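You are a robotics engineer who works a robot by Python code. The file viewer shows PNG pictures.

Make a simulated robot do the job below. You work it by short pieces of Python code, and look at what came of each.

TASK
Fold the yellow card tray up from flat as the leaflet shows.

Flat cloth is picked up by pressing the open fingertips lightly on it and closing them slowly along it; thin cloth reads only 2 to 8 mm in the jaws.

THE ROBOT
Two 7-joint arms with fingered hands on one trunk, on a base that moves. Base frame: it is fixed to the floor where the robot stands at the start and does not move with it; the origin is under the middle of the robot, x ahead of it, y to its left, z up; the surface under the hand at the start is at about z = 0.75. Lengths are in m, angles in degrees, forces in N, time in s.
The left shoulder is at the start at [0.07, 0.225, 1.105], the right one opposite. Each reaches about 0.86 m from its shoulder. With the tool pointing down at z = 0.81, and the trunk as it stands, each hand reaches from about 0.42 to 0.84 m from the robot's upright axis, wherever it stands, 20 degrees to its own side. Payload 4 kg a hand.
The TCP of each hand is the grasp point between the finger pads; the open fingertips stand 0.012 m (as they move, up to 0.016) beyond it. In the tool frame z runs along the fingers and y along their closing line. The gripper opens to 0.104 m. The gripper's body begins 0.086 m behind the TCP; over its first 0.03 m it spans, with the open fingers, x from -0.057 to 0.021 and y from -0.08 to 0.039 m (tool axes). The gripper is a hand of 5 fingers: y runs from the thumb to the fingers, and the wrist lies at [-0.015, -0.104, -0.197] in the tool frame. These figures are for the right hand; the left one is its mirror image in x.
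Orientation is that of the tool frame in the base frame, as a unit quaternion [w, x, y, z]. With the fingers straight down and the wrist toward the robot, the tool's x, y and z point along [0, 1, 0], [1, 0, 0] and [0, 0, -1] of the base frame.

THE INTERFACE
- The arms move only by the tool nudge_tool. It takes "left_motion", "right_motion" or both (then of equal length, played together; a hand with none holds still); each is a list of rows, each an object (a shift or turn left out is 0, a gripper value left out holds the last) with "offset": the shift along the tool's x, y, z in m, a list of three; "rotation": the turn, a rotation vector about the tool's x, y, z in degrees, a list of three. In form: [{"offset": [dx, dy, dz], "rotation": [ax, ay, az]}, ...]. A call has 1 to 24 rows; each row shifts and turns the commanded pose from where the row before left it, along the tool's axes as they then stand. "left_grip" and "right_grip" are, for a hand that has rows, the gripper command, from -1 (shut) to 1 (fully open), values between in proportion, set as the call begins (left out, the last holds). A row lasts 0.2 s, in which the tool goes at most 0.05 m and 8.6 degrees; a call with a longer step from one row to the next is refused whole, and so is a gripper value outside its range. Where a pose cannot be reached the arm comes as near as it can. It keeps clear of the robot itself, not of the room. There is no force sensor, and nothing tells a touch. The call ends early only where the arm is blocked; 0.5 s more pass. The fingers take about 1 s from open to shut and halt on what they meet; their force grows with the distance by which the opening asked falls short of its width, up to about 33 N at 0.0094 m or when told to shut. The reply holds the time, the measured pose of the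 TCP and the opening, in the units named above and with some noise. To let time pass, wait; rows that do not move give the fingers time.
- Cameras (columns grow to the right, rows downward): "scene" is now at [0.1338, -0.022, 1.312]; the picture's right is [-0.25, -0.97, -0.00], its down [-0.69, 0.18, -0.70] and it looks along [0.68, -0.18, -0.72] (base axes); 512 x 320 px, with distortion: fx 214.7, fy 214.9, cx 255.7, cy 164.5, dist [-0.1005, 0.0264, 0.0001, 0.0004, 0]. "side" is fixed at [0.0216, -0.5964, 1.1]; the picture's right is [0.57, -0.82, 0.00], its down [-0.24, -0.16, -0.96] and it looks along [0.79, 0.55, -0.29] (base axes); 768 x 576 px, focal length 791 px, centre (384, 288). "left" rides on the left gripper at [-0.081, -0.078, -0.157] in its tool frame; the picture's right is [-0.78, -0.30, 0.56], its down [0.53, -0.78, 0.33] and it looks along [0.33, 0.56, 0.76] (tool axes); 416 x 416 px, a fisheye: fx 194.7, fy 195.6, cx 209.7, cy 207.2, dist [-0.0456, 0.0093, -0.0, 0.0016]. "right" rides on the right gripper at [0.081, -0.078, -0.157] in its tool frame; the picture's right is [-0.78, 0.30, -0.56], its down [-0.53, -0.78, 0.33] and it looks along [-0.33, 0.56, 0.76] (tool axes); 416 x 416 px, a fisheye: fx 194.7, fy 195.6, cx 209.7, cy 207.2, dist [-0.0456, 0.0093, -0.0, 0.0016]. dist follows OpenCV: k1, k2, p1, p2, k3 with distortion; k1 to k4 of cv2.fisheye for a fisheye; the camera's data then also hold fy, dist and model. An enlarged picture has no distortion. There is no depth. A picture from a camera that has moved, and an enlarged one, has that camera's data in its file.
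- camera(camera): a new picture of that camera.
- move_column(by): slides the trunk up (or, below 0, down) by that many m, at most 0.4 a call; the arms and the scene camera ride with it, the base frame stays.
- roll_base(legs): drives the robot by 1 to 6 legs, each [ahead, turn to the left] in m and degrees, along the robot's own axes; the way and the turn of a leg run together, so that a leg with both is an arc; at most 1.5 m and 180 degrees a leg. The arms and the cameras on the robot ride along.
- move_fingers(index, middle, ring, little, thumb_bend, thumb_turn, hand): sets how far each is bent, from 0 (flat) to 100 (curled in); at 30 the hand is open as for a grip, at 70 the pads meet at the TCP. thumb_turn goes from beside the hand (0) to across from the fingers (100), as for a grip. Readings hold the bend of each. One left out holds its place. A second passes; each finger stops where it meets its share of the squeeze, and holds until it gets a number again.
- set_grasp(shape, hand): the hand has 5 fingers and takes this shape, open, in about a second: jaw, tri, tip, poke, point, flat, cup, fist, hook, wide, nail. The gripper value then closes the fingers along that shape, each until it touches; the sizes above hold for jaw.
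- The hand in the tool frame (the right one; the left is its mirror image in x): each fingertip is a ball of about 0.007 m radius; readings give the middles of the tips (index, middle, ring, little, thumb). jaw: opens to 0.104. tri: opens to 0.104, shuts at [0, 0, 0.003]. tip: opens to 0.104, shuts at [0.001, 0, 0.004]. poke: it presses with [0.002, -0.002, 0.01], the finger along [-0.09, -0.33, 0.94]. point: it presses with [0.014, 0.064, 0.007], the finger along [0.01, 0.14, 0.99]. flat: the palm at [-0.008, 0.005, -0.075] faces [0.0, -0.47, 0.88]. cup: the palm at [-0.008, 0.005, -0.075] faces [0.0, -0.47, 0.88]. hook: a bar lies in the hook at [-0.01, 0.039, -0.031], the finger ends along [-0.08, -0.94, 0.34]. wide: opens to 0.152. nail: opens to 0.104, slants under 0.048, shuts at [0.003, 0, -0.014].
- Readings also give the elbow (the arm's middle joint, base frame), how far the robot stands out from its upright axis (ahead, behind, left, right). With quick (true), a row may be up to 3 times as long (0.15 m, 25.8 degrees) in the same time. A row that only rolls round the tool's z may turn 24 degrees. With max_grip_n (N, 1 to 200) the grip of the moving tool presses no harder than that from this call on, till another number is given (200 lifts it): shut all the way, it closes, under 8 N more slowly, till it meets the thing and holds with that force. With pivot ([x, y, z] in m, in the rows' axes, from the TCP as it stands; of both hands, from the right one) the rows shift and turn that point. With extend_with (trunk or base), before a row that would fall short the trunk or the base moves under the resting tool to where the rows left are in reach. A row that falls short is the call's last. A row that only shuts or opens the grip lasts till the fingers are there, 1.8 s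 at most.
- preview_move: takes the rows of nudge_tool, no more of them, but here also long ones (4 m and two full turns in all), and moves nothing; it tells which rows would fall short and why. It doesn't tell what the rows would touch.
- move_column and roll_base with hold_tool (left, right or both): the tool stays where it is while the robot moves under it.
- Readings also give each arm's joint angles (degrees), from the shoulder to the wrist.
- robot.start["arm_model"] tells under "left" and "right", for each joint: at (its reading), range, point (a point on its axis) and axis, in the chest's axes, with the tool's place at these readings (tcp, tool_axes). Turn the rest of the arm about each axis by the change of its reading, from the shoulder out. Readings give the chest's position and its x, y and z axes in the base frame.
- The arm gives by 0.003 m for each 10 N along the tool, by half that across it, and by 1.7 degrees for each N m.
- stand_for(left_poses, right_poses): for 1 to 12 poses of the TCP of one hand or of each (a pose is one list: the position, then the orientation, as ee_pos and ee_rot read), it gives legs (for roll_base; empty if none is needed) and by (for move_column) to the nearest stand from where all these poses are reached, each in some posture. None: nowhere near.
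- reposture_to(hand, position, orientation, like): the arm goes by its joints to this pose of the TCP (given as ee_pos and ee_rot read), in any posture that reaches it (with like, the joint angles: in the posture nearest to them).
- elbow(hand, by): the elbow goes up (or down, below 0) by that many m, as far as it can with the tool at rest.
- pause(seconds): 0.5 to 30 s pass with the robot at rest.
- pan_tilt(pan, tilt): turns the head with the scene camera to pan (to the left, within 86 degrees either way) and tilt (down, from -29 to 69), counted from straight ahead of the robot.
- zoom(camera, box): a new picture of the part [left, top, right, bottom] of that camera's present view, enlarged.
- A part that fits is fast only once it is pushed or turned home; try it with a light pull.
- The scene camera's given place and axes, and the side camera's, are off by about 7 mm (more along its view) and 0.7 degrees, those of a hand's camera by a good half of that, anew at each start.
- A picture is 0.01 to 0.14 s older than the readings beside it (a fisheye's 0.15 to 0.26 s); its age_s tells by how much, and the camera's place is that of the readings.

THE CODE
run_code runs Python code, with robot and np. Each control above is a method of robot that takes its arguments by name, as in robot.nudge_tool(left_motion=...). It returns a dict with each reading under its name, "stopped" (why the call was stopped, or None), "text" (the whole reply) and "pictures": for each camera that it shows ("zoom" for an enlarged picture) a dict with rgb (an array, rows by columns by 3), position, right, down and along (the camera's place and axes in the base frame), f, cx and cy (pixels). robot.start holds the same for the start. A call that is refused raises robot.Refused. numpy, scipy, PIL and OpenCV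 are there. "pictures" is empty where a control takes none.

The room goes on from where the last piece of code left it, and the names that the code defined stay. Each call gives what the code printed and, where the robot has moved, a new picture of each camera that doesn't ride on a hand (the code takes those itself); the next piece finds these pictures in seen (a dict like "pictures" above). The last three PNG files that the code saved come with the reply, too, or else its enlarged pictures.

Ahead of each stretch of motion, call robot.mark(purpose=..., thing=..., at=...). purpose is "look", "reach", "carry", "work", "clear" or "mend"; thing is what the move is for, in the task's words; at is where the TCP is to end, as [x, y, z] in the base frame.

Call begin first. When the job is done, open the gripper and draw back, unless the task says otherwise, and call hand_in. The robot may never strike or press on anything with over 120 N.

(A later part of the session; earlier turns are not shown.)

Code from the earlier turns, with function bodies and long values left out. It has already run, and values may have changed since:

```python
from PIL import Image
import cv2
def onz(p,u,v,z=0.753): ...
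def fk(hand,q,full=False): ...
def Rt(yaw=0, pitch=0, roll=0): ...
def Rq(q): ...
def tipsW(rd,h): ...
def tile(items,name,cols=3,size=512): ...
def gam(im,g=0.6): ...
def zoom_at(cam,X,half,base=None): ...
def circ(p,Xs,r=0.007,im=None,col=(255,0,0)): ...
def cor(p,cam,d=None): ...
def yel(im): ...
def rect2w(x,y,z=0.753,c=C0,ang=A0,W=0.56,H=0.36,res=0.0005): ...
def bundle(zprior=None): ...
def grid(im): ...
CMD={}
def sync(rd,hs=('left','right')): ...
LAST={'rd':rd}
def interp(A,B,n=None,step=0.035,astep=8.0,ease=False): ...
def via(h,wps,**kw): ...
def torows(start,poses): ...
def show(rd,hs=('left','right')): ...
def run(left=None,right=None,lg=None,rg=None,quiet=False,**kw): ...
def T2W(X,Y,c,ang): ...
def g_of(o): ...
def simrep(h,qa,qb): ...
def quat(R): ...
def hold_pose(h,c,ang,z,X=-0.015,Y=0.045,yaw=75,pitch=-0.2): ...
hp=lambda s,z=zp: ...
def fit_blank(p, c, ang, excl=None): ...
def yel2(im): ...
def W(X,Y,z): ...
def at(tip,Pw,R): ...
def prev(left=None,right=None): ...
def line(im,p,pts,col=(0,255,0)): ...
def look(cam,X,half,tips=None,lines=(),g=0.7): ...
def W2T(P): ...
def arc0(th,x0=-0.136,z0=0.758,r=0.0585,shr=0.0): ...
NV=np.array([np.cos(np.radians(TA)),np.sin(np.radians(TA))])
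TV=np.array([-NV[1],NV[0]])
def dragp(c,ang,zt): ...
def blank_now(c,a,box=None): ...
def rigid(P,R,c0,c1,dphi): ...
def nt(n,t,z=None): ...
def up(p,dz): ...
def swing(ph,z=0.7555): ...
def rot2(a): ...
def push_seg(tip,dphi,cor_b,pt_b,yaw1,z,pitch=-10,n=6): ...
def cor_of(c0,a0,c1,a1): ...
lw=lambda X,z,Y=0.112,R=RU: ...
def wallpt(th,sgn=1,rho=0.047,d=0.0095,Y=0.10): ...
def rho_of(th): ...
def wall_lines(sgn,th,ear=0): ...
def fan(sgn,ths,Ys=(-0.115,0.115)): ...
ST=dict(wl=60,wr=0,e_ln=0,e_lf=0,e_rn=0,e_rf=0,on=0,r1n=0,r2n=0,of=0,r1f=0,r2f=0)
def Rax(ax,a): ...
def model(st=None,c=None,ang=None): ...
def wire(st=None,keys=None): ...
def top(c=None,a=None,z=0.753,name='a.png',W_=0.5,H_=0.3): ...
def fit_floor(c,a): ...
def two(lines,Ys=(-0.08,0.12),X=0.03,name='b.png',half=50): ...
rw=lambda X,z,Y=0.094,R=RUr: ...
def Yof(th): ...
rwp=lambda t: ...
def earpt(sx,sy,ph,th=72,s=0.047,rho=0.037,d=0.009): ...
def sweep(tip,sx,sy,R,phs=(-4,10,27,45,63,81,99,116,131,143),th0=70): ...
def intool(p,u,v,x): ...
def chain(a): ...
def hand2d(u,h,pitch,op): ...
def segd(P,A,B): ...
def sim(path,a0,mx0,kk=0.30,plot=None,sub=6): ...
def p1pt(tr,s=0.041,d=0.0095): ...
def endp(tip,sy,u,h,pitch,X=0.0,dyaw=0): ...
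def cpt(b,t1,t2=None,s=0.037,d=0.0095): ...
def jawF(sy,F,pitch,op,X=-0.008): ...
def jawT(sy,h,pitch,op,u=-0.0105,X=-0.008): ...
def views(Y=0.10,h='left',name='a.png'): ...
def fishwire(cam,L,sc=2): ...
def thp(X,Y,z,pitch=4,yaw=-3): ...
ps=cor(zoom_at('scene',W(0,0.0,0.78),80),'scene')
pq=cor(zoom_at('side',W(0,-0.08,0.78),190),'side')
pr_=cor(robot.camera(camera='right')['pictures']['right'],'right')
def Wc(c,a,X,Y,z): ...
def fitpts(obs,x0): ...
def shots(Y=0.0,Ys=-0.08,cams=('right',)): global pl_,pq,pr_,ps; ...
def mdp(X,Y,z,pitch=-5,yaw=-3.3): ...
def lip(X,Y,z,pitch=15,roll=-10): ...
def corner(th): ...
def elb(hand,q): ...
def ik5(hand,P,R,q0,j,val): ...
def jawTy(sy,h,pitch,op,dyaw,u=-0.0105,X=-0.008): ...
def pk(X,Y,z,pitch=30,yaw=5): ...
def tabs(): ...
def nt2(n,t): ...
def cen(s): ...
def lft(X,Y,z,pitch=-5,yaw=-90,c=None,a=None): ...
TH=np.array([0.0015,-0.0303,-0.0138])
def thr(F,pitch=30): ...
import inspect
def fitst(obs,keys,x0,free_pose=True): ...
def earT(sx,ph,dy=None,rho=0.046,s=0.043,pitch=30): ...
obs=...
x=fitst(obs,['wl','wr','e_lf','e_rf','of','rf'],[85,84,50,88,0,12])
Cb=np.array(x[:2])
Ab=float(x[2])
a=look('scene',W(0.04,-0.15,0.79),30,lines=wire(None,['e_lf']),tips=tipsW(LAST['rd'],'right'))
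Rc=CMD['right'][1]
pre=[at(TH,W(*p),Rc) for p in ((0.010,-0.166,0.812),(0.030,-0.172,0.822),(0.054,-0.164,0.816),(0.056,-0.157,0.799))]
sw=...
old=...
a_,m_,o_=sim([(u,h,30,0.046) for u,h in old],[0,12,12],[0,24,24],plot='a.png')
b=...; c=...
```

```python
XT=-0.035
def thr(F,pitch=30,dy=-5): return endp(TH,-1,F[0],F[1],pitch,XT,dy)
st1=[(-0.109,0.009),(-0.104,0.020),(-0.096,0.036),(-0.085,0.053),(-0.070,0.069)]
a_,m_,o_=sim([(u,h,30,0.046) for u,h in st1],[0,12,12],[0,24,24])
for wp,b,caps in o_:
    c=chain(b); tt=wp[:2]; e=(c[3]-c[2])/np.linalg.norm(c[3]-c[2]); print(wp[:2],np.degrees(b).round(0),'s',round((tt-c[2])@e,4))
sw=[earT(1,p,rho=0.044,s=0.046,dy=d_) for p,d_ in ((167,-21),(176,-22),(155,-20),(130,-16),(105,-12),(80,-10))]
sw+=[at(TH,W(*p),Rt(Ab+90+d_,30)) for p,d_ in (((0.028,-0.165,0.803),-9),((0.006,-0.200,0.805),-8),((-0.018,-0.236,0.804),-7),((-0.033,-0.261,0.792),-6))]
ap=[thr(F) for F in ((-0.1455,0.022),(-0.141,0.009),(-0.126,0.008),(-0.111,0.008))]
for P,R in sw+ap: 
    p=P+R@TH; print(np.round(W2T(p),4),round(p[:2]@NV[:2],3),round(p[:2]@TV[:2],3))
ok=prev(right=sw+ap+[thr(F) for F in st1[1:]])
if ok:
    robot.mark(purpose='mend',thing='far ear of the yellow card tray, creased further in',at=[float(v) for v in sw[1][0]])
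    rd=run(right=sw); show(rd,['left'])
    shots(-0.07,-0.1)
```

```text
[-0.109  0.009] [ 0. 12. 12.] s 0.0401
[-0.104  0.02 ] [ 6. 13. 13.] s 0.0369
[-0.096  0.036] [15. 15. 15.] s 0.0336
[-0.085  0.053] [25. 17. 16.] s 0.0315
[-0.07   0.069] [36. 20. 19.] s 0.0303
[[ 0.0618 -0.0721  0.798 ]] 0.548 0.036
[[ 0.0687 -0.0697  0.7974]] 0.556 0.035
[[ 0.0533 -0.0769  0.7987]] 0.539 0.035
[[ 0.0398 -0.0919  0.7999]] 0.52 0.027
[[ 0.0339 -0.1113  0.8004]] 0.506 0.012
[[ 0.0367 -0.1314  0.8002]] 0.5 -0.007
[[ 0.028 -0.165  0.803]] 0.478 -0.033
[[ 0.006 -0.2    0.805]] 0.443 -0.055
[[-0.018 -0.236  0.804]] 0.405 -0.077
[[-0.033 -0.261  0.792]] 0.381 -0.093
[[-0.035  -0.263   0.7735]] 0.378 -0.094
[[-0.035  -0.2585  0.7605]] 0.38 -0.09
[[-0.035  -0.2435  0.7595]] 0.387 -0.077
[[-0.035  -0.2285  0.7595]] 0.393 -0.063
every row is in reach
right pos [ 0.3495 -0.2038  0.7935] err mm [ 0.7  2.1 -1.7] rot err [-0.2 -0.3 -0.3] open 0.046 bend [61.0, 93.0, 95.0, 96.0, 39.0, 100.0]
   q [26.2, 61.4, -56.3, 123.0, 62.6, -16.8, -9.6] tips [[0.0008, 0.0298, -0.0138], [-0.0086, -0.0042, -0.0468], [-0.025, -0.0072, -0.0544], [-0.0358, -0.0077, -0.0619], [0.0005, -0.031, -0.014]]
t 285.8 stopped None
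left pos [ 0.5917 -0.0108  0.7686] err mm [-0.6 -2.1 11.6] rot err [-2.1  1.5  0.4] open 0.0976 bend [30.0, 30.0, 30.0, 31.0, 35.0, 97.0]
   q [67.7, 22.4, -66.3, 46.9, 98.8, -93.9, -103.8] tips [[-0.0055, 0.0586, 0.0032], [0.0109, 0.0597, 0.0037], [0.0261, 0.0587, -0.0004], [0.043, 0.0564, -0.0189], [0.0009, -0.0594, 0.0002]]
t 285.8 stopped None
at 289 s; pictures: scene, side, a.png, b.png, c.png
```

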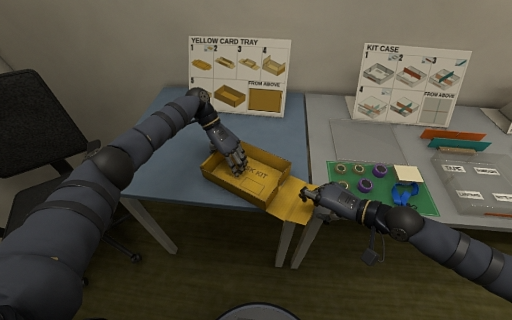

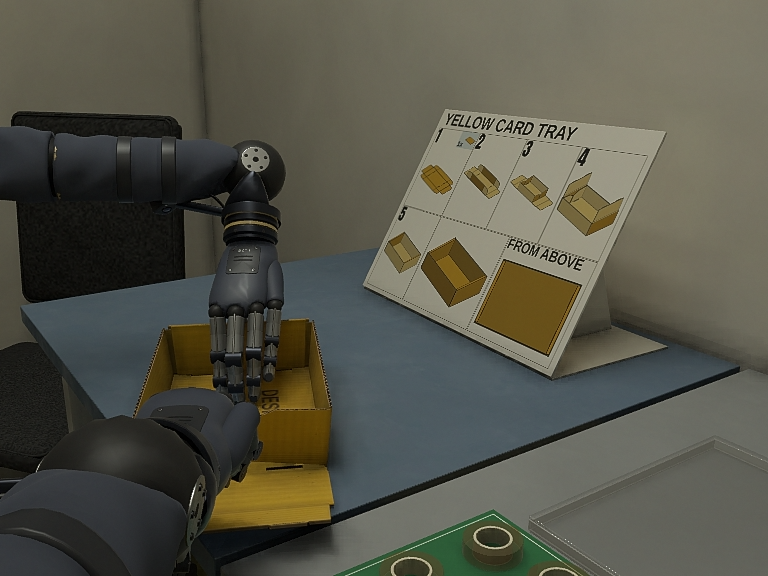

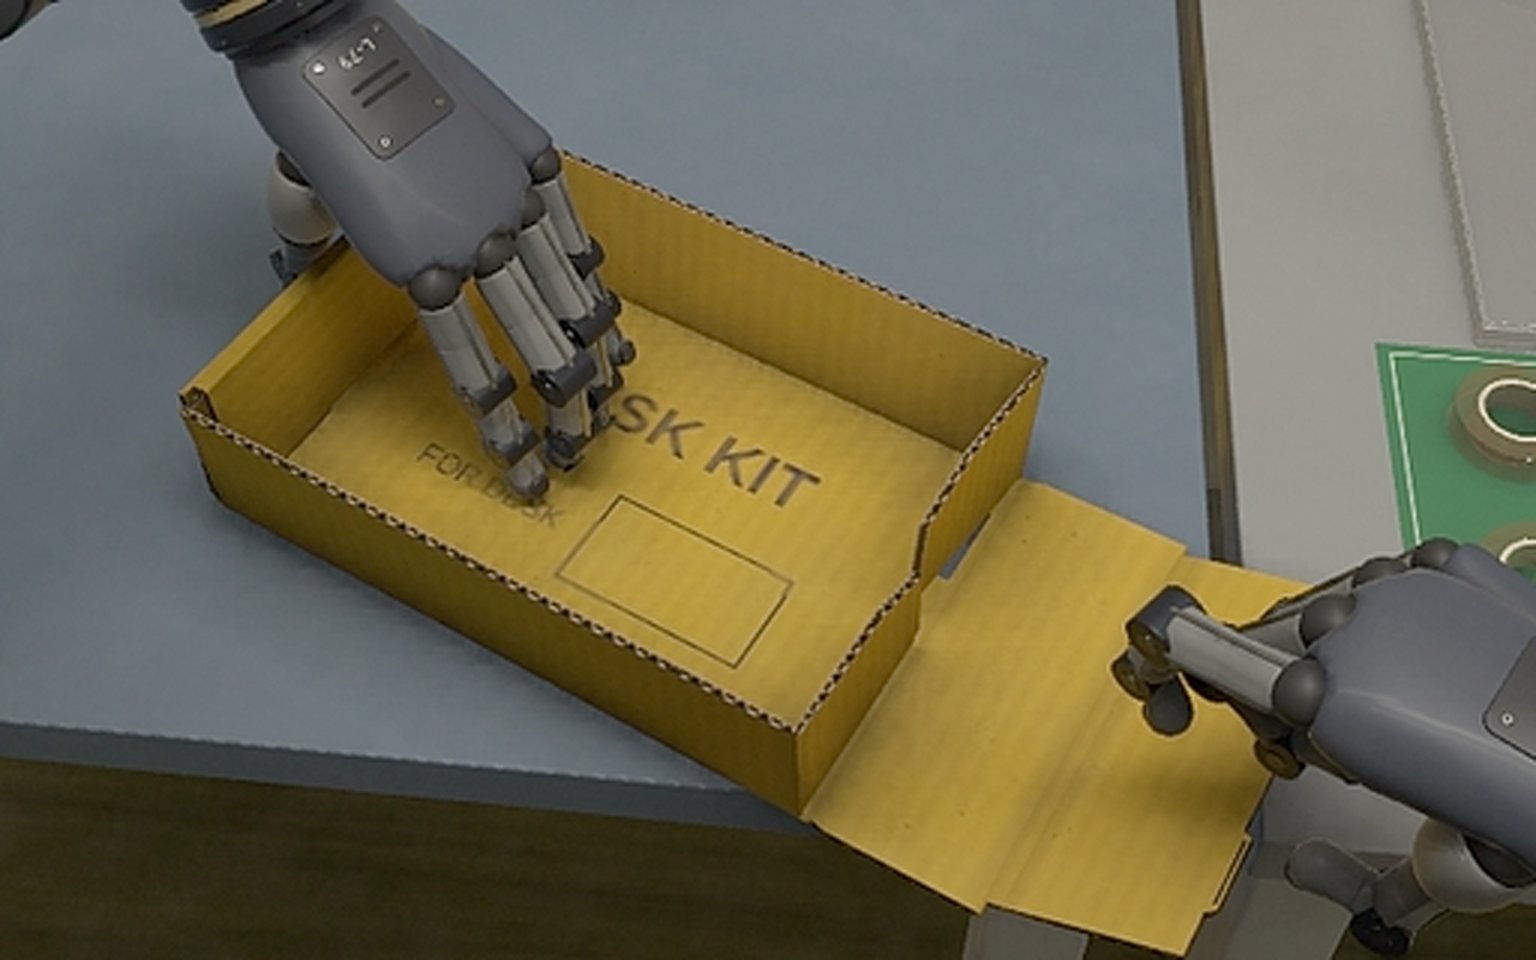

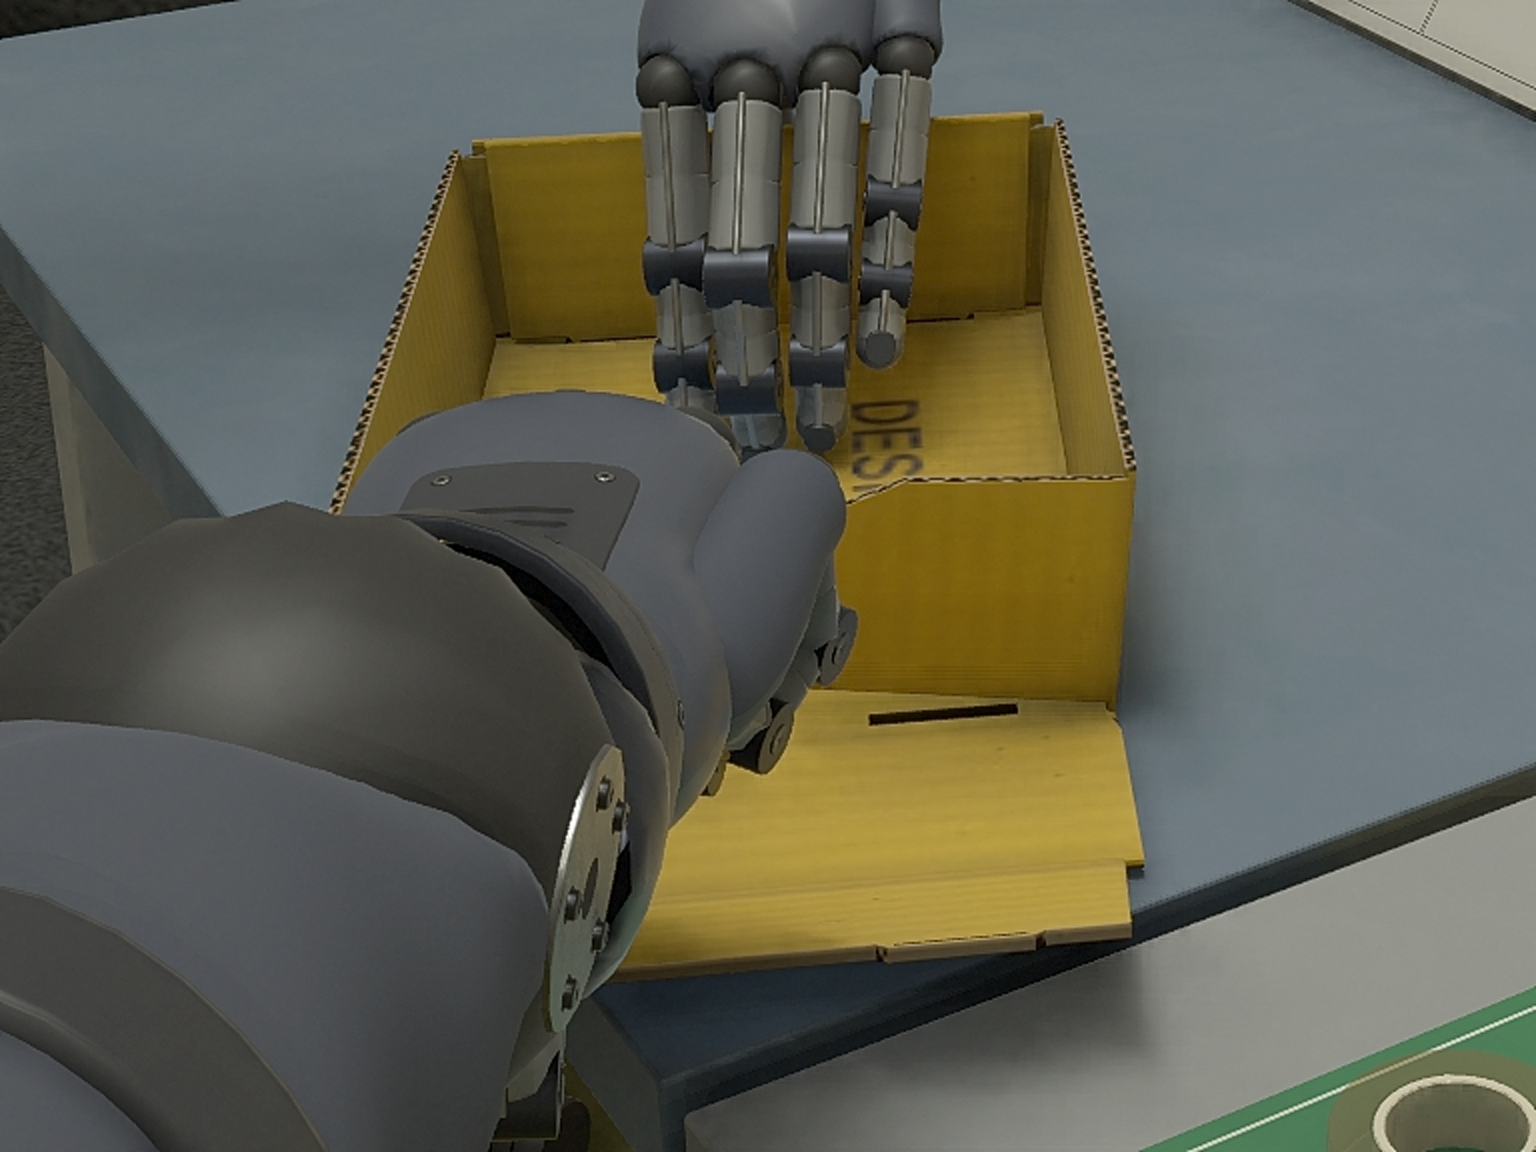

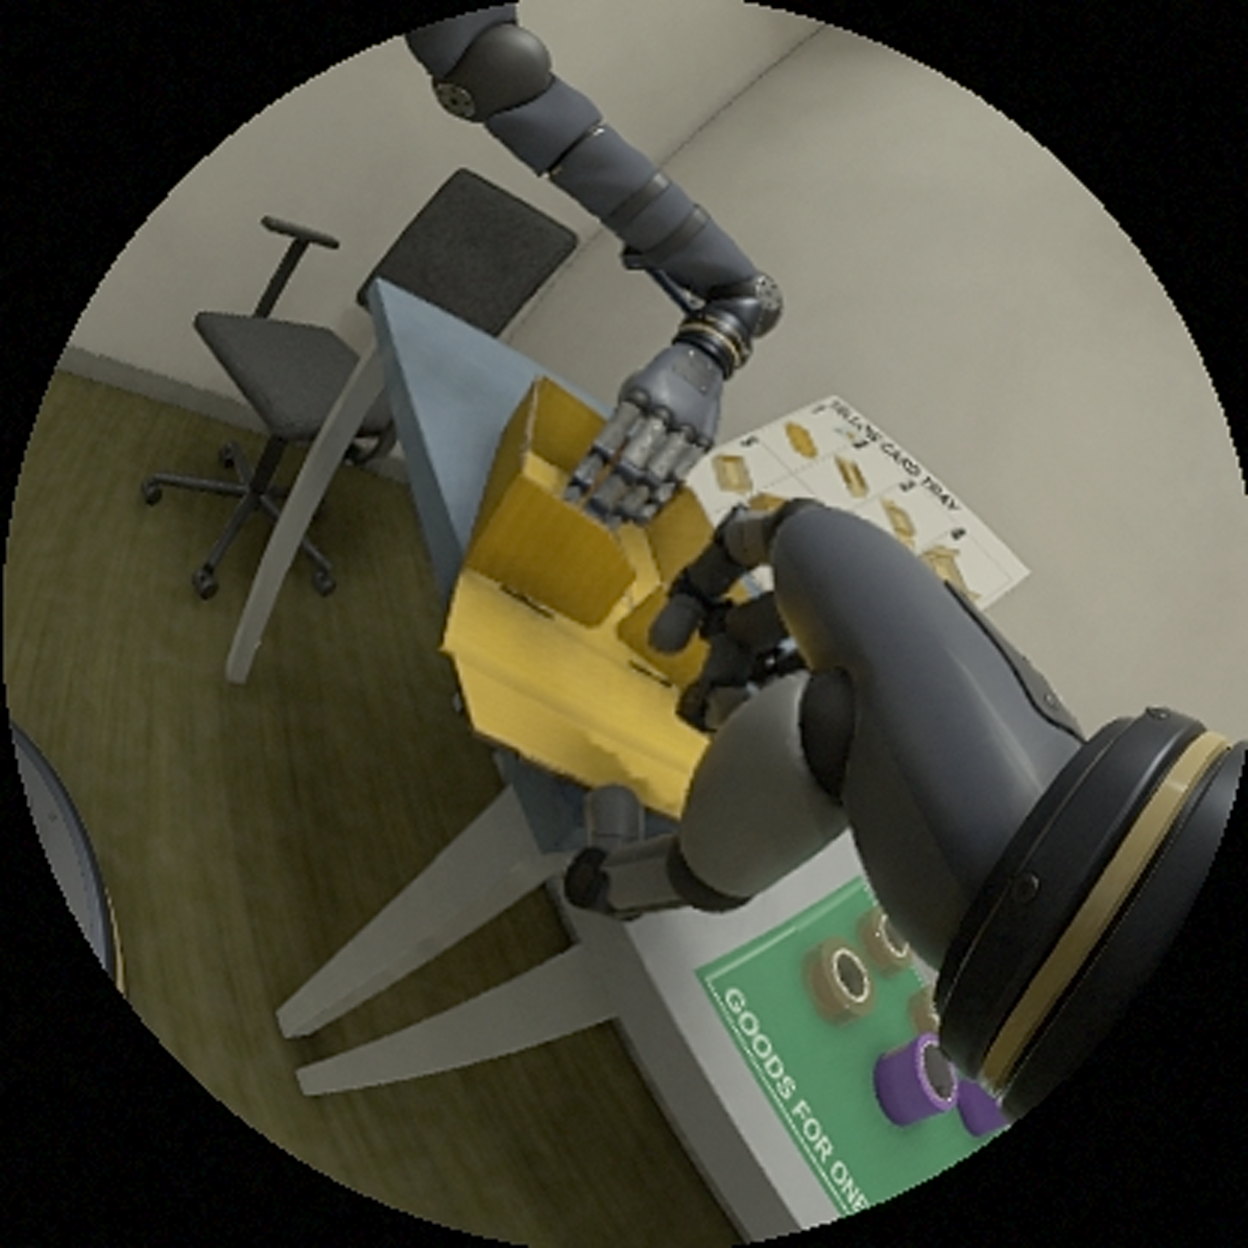

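```python
obs=[(ps,3,(182,412),('wr',1)),(ps,3,(797,733),('wr',2)),(ps,3,(1045,360),('wl',2)),(pq,2,(1059,121),('wl',1)),(pq,2,(1133,470),('wl',2)),(pq,2,(455,153),('wr',1)),
(pq,2,(1016,705),('slot1-1',1)),(pq,2,(869,715),('slot1-1',0)),(ps,3,(922,527),('e_lf',3)),(ps,3,(961,461),('e_lf',2)),(pq,2,(908,481),('e_lf',2)),
(ps,3,(917,575),('e_rf',3)),(pr_,3,(634,574),('e_rf',3)),
(pq,2,(1142,864),('of',1)),(pq,2,(1130,930),('r2f',1)),(ps,3,(980,912),('of',2)),(ps,3,(1186,549),('of',1)),(ps,3,(1186,953),('r2f',2)),(pr_,3,(444,648),('of',2))]
x=fitst(obs,['wl','wr','e_lf','e_rf','of','rf'],[85,84,98,90,0,12])
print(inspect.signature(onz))
for p,s,uv in ((pq,2,(665,1078)),(pq,2,(686,1115)),(pr_,3,(540,853)),(pr_,3,(613,905))):
    P=onz(p,(uv[0]+.5)/s-.5,(uv[1]+.5)/s-.5,0.75) if len(inspect.signature(onz).parameters)==4 else onz(p,((uv[0]+.5)/s-.5,(uv[1]+.5)/s-.5),0.75)
    P=np.ravel(P); print(np.round(P[:2]@NV[:2],3),np.round(P[:2]@TV[:2],3))
```

```text
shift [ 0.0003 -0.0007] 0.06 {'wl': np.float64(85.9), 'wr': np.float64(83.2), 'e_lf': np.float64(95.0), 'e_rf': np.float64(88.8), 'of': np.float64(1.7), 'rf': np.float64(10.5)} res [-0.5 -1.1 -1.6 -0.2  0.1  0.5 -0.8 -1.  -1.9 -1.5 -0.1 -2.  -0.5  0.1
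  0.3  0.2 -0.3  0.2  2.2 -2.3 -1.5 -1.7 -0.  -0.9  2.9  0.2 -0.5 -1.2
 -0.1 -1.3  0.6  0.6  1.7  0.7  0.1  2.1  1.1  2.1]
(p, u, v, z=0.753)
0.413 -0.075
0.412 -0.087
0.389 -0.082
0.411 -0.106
at 289 s; pictures: none, as the robot has not moved
```

```python
Cb=np.array(x[:2]); Ab=float(x[2]); ST.update(wl=85,wr=84,e_lf=95,e_rf=89)
ap=[thr(F) for F in ((-0.1455,0.022),(-0.141,0.009),(-0.126,0.008),(-0.111,0.008))]
lf=[thr(F) for F in st1[1:]]
robot.mark(purpose='work',thing='second end wall of the yellow card tray',at=[float(v) for v in lf[-1][0]])
rd=run(right=ap+lf); show(rd,['left'])
print(np.round(W2T(tipsW(rd,'right')),4))
shots(-0.07,-0.1)
```

```text
right pos [ 0.3997 -0.1556  0.8238] err mm [-0.9 -0.9  0.1] rot err [-0.2 -0.3 -0.3] open 0.0445 bend [61.0, 93.0, 95.0, 96.0, 39.0, 100.0]
   q [30.6, 47.2, -52.4, 120.8, 54.1, -30.8, -1.7] tips [[0.0008, 0.0298, -0.0138], [-0.0086, -0.0042, -0.0468], [-0.025, -0.0072, -0.0544], [-0.0358, -0.0077, -0.0619], [0.0016, -0.0309, -0.0137]]
t 290.8 stopped None
left pos [ 0.5918 -0.0107  0.7685] err mm [-0.5 -2.  11.5] rot err [-2.1  1.5  0.4] open 0.0976 bend [30.0, 30.0, 30.0, 31.0, 35.0, 97.0]
   q [67.7, 22.4, -66.3, 46.8, 98.8, -93.9, -103.8] tips [[-0.0055, 0.0586, 0.0032], [0.0109, 0.0597, 0.0037], [0.0261, 0.0587, -0.0004], [0.043, 0.0564, -0.0189], [0.0009, -0.0594, 0.0002]]
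t 290.8 stopped None
[[-0.0298 -0.137   0.8507]
 [-0.0247 -0.1836  0.8622]
 [-0.009  -0.1915  0.8674]
 [ 0.0013 -0.1967  0.8737]
 [-0.0352 -0.1892  0.8201]]
at 294 s; pictures: scene, side, a.png, b.png, c.png
```

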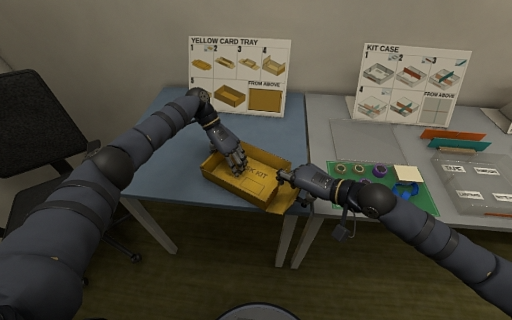

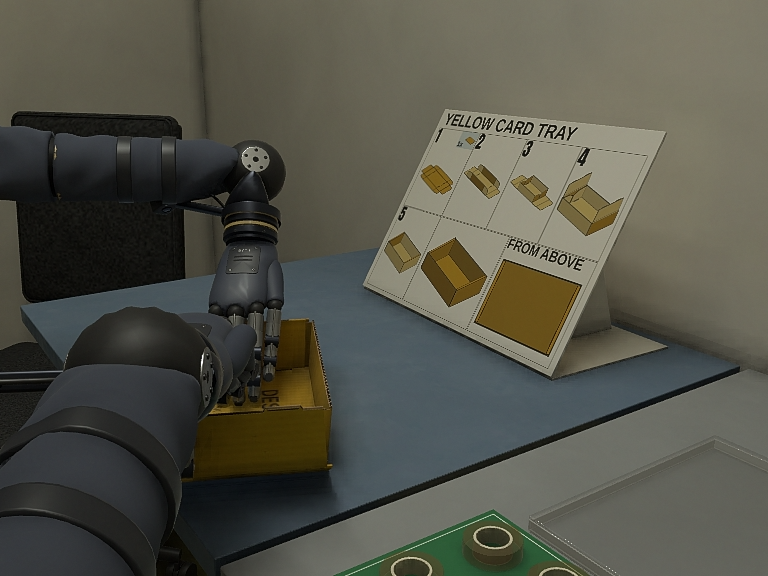

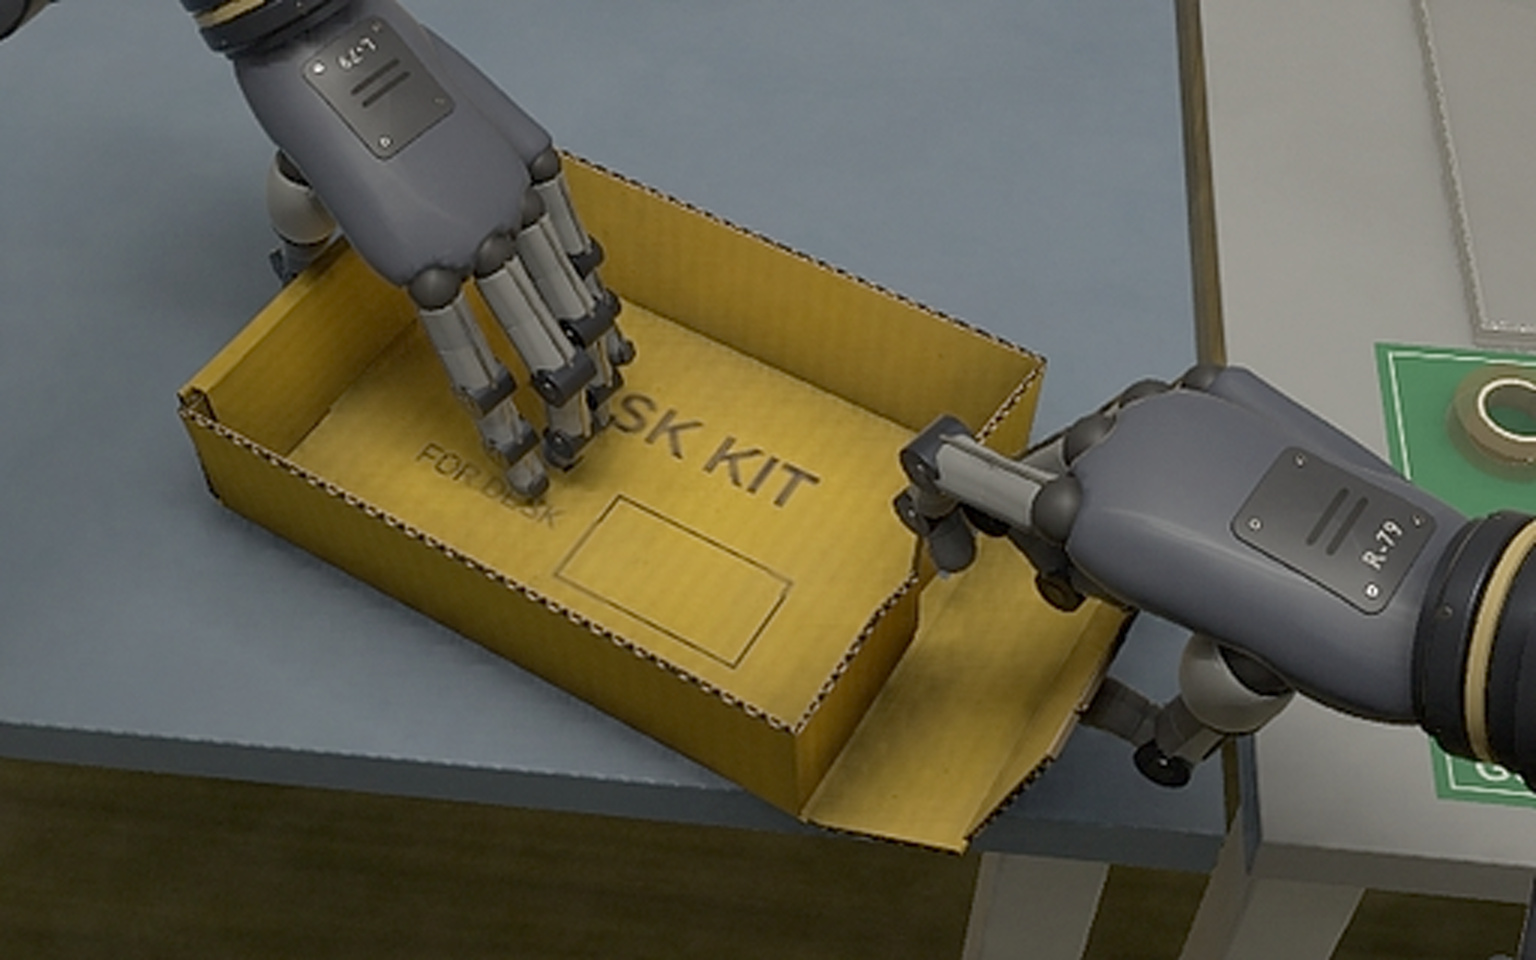

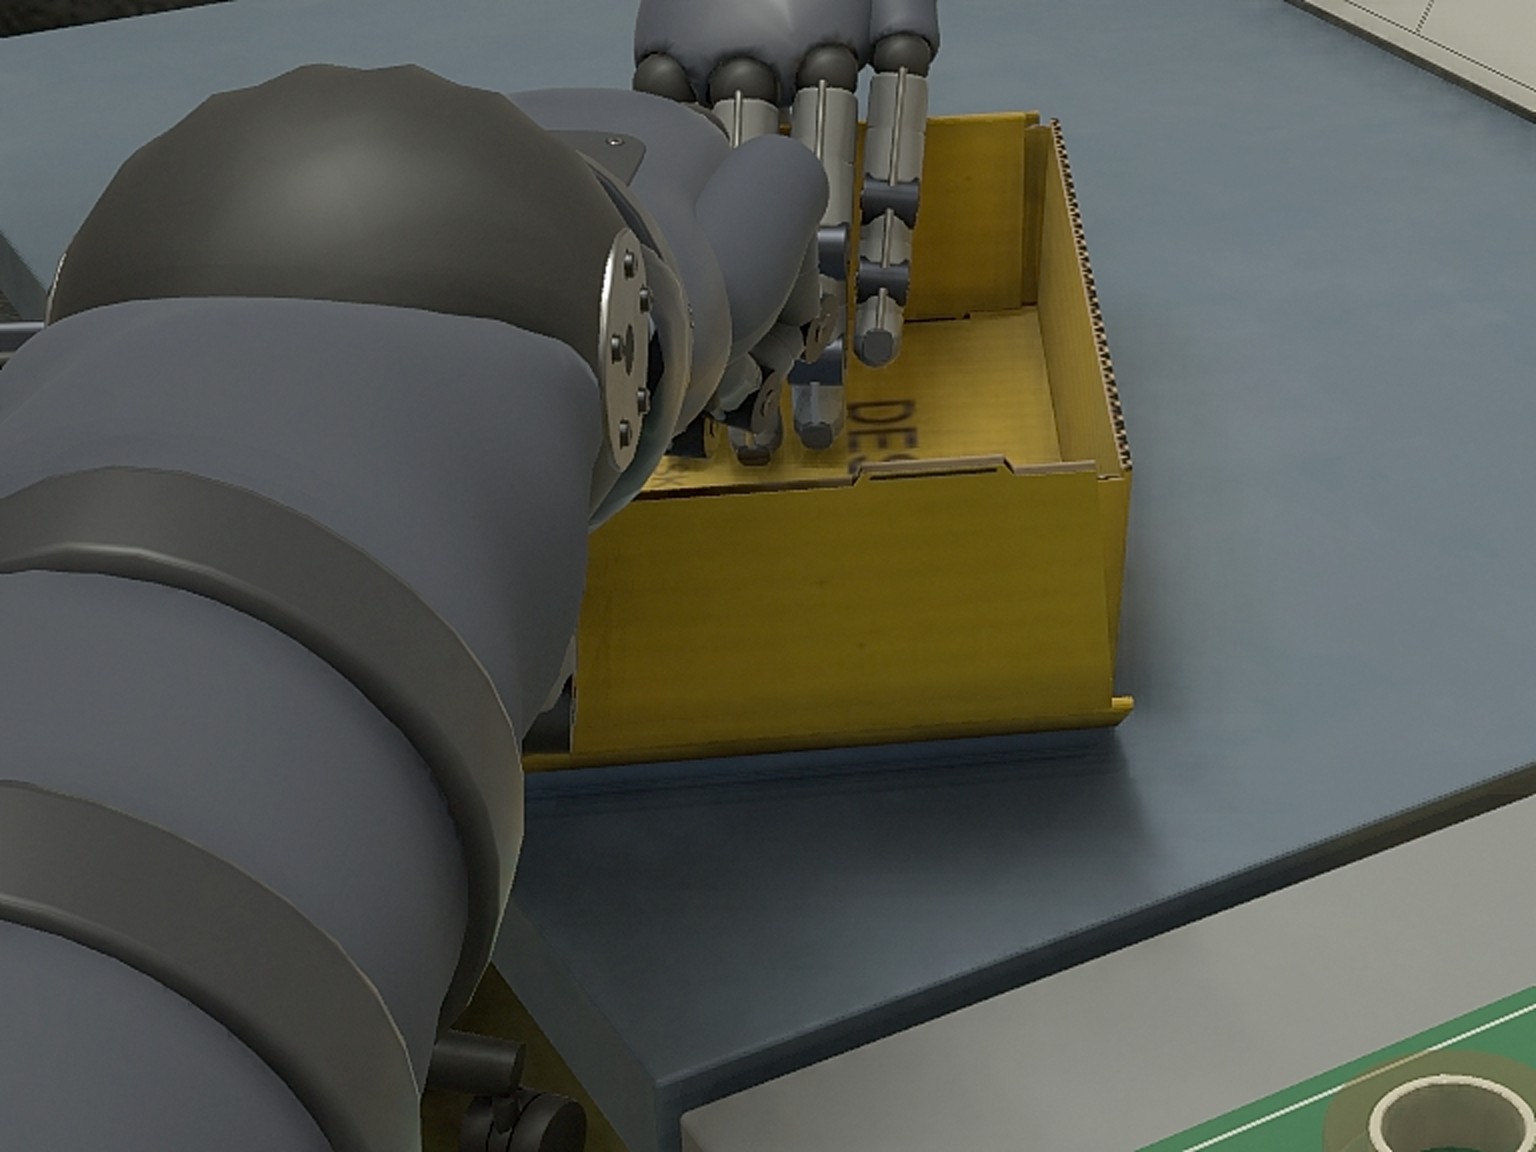

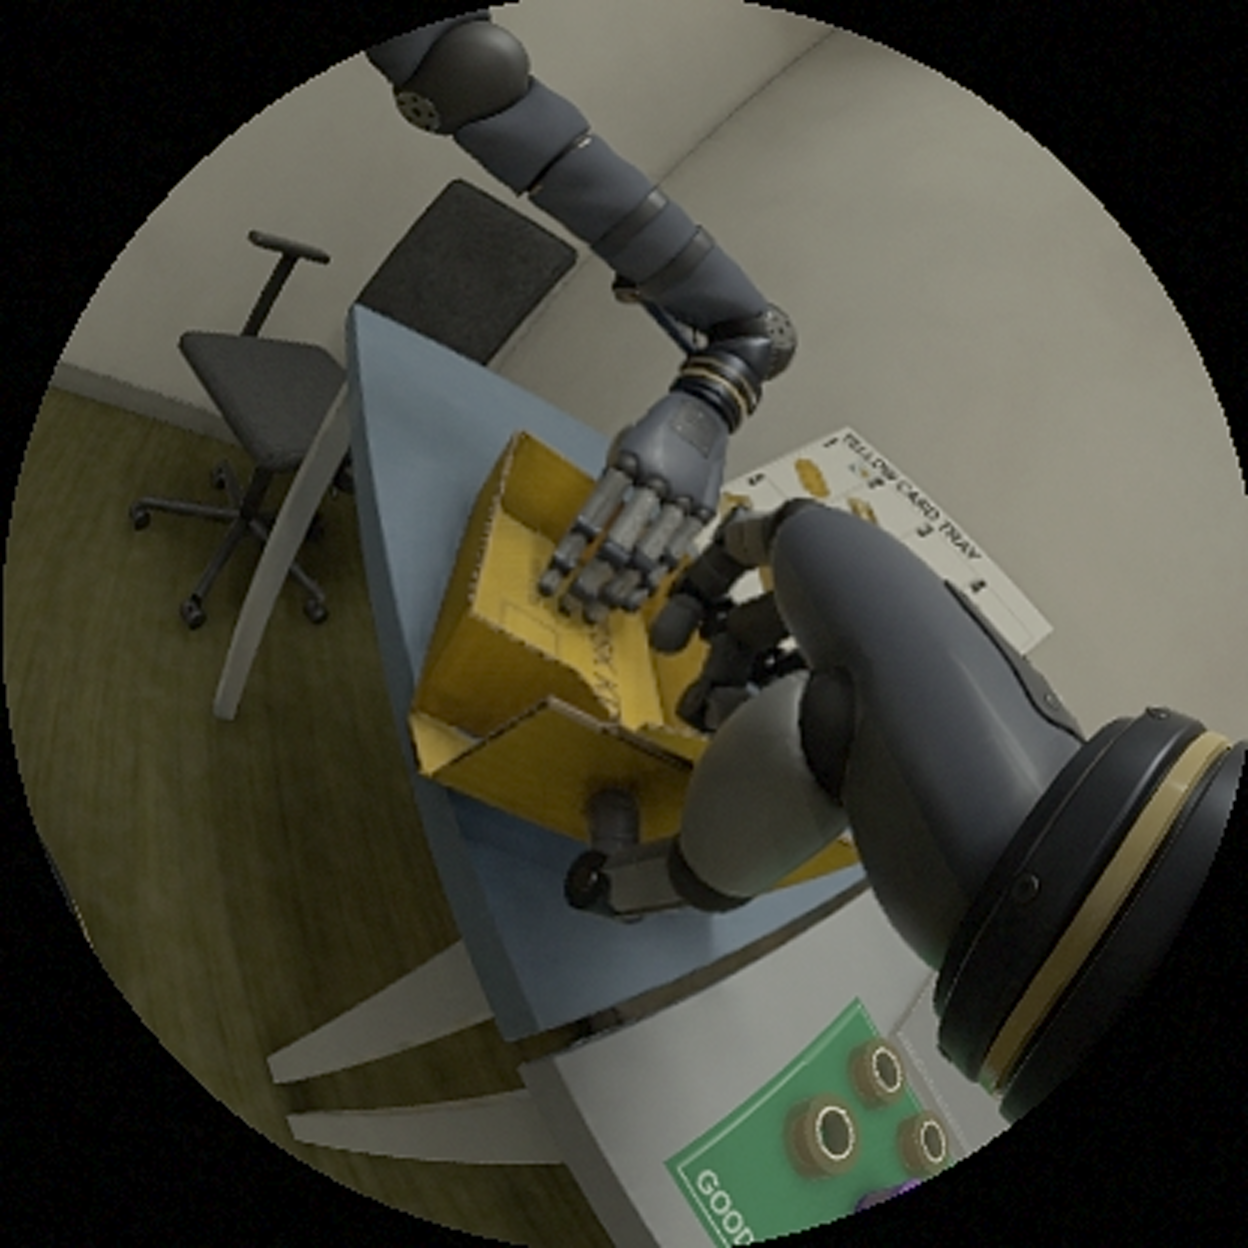

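```python
obs=[(ps,3,(182,412),('wr',1)),(ps,3,(797,733),('wr',2)),(ps,3,(1045,360),('wl',2)),(pq,2,(1055,121),('wl',1)),(pq,2,(1129,470),('wl',2)),
(pq,2,(1132,703),('of',1)),(pq,2,(1094,466),('r2f',1)),(ps,3,(965,850),('of',2)),(ps,3,(1048,755),('r2f',2)),(pr_,3,(421,772),('of',2)),(pr_,3,(550,699),('r2f',2))]
x=fitst(obs,['wl','wr','of','rf'],[85,84,35,20])
b=np.radians([x[5],x[6],x[6]]); c=chain(b); print(c.round(4)); e=(c[3]-c[2])/np.linalg.norm(c[3]-c[2]); tt=np.array([-0.0717,0.0686]); print('s',(tt-c[2])@e,'d',np.cross(e,tt-c[2]))
st2=[(-0.070,0.069),(-0.054,0.078),(-0.038,0.083),(-0.022,0.086),(-0.010,0.086),(0.0,0.086),(0.010,0.084)]
a_,m_,o_=sim([(u,h,30,0.046) for u,h in st2],[x[5],x[6],x[6]],[x[5],24,24],plot='a.png')
for wp,b,caps in o_:
    c=chain(b); tt=wp[:2]; e=(c[3]-c[2])/np.linalg.norm(c[3]-c[2]); print(wp[:2],np.degrees(b).round(0),'s',round((tt-c[2])@e,4))
```

```text
shift [-0.0013 -0.0007] 0.15 {'wl': np.float64(83.5), 'wr': np.float64(84.5), 'of': np.float64(31.8), 'rf': np.float64(23.1)} res [-0.2 -0.6 -0.7 -0.1  0.9 -0.1  0.  -0.7 -0.4 -1.2 -1.4 -0.3 -0.3 -0.9
 -0.3  1.4  0.2  0.2  1.5  1.1  1.   0.5]
[[ 0.      0.    ]
 [-0.0514  0.0319]
 [-0.056   0.0385]
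 [-0.0676  0.0932]]
s 0.03274450150668128 d 0.009092904597943065
[-0.07   0.069] [36. 20. 19.] s 0.0303
[-0.054  0.078] [47. 22. 20.] s 0.0268
[-0.038  0.083] [54. 29. 23.] s 0.0248
[-0.022  0.086] [66. 29. 23.] s 0.0213
[-0.01   0.086] [71. 35. 26.] s 0.0207
[0.    0.086] [77. 36. 27.] s 0.0207
[0.01  0.084] [67. 49. 42.] s 0.0353
at 294 s; pictures: a.png
```

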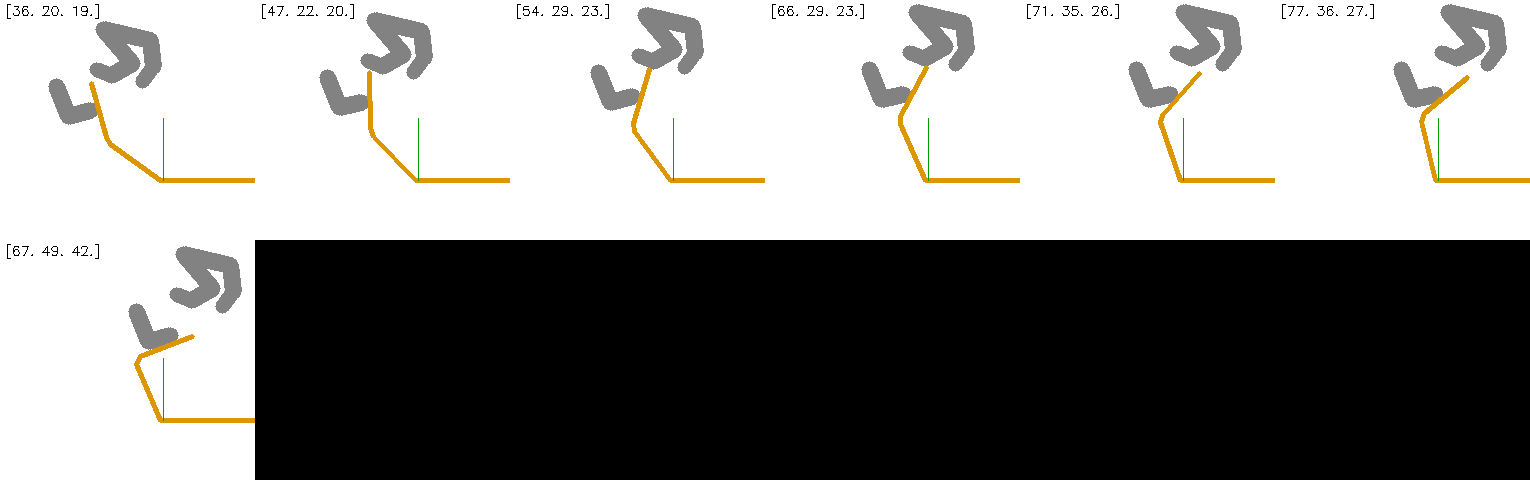

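```python
st2=[cpt(b,t,s=s_,d=0.009) for b,t,s_ in ((42,24,0.0325),(53,26,0.031),(64,28,0.030),(74,30,0.029),(82,33,0.028),(88,36,0.027))]
print(np.round(st2,4))
lf=[thr(F) for F in st2]
if prev(right=lf):
    robot.mark(purpose='work',thing='second end wall of the yellow card tray',at=[float(v) for v in lf[-1][0]])
    rd=run(right=lf); show(rd,['left'])
    print(np.round(W2T(tipsW(rd,'right')),4))
    shots(-0.07,-0.1)
```

```text
[[-0.0572  0.0803]
 [-0.0386  0.0884]
 [-0.019   0.0929]
 [-0.0011  0.093 ]
 [ 0.0139  0.0896]
 [ 0.0247  0.0848]]
every row is in reach
right pos [ 0.4697 -0.0909  0.8387] err mm [ 0.  -0.9 -0.8] rot err [-0.3 -0.2 -0.3] open 0.0457 bend [61.0, 93.0, 95.0, 96.0, 40.0, 100.0]
   q [37.9, 29.4, -54.4, 110.7, 46.2, -39.6, 2.8] tips [[0.0008, 0.0298, -0.0138], [-0.0086, -0.0042, -0.0468], [-0.025, -0.0072, -0.0544], [-0.0358, -0.0077, -0.0619], [0.0016, -0.0316, -0.0152]]
t 297.4 stopped None
left pos [ 0.5918 -0.0106  0.7683] err mm [-0.5 -1.9 11.3] rot err [-2.1  1.5  0.4] open 0.0973 bend [30.0, 30.0, 30.0, 31.0, 35.0, 97.0]
   q [67.7, 22.4, -66.3, 46.9, 98.7, -93.8, -103.8] tips [[-0.0055, 0.0586, 0.0032], [0.0109, 0.0597, 0.0037], [0.0261, 0.0587, -0.0004], [0.043, 0.0564, -0.0189], [0.0009, -0.0594, 0.0002]]
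t 297.4 stopped None
[[-0.0292 -0.0416  0.8655]
 [-0.0241 -0.0882  0.8772]
 [-0.0084 -0.0961  0.8824]
 [ 0.002  -0.1012  0.8887]
 [-0.0347 -0.0952  0.8361]]
at 300 s; pictures: scene, side, a.png, b.png, c.png
```

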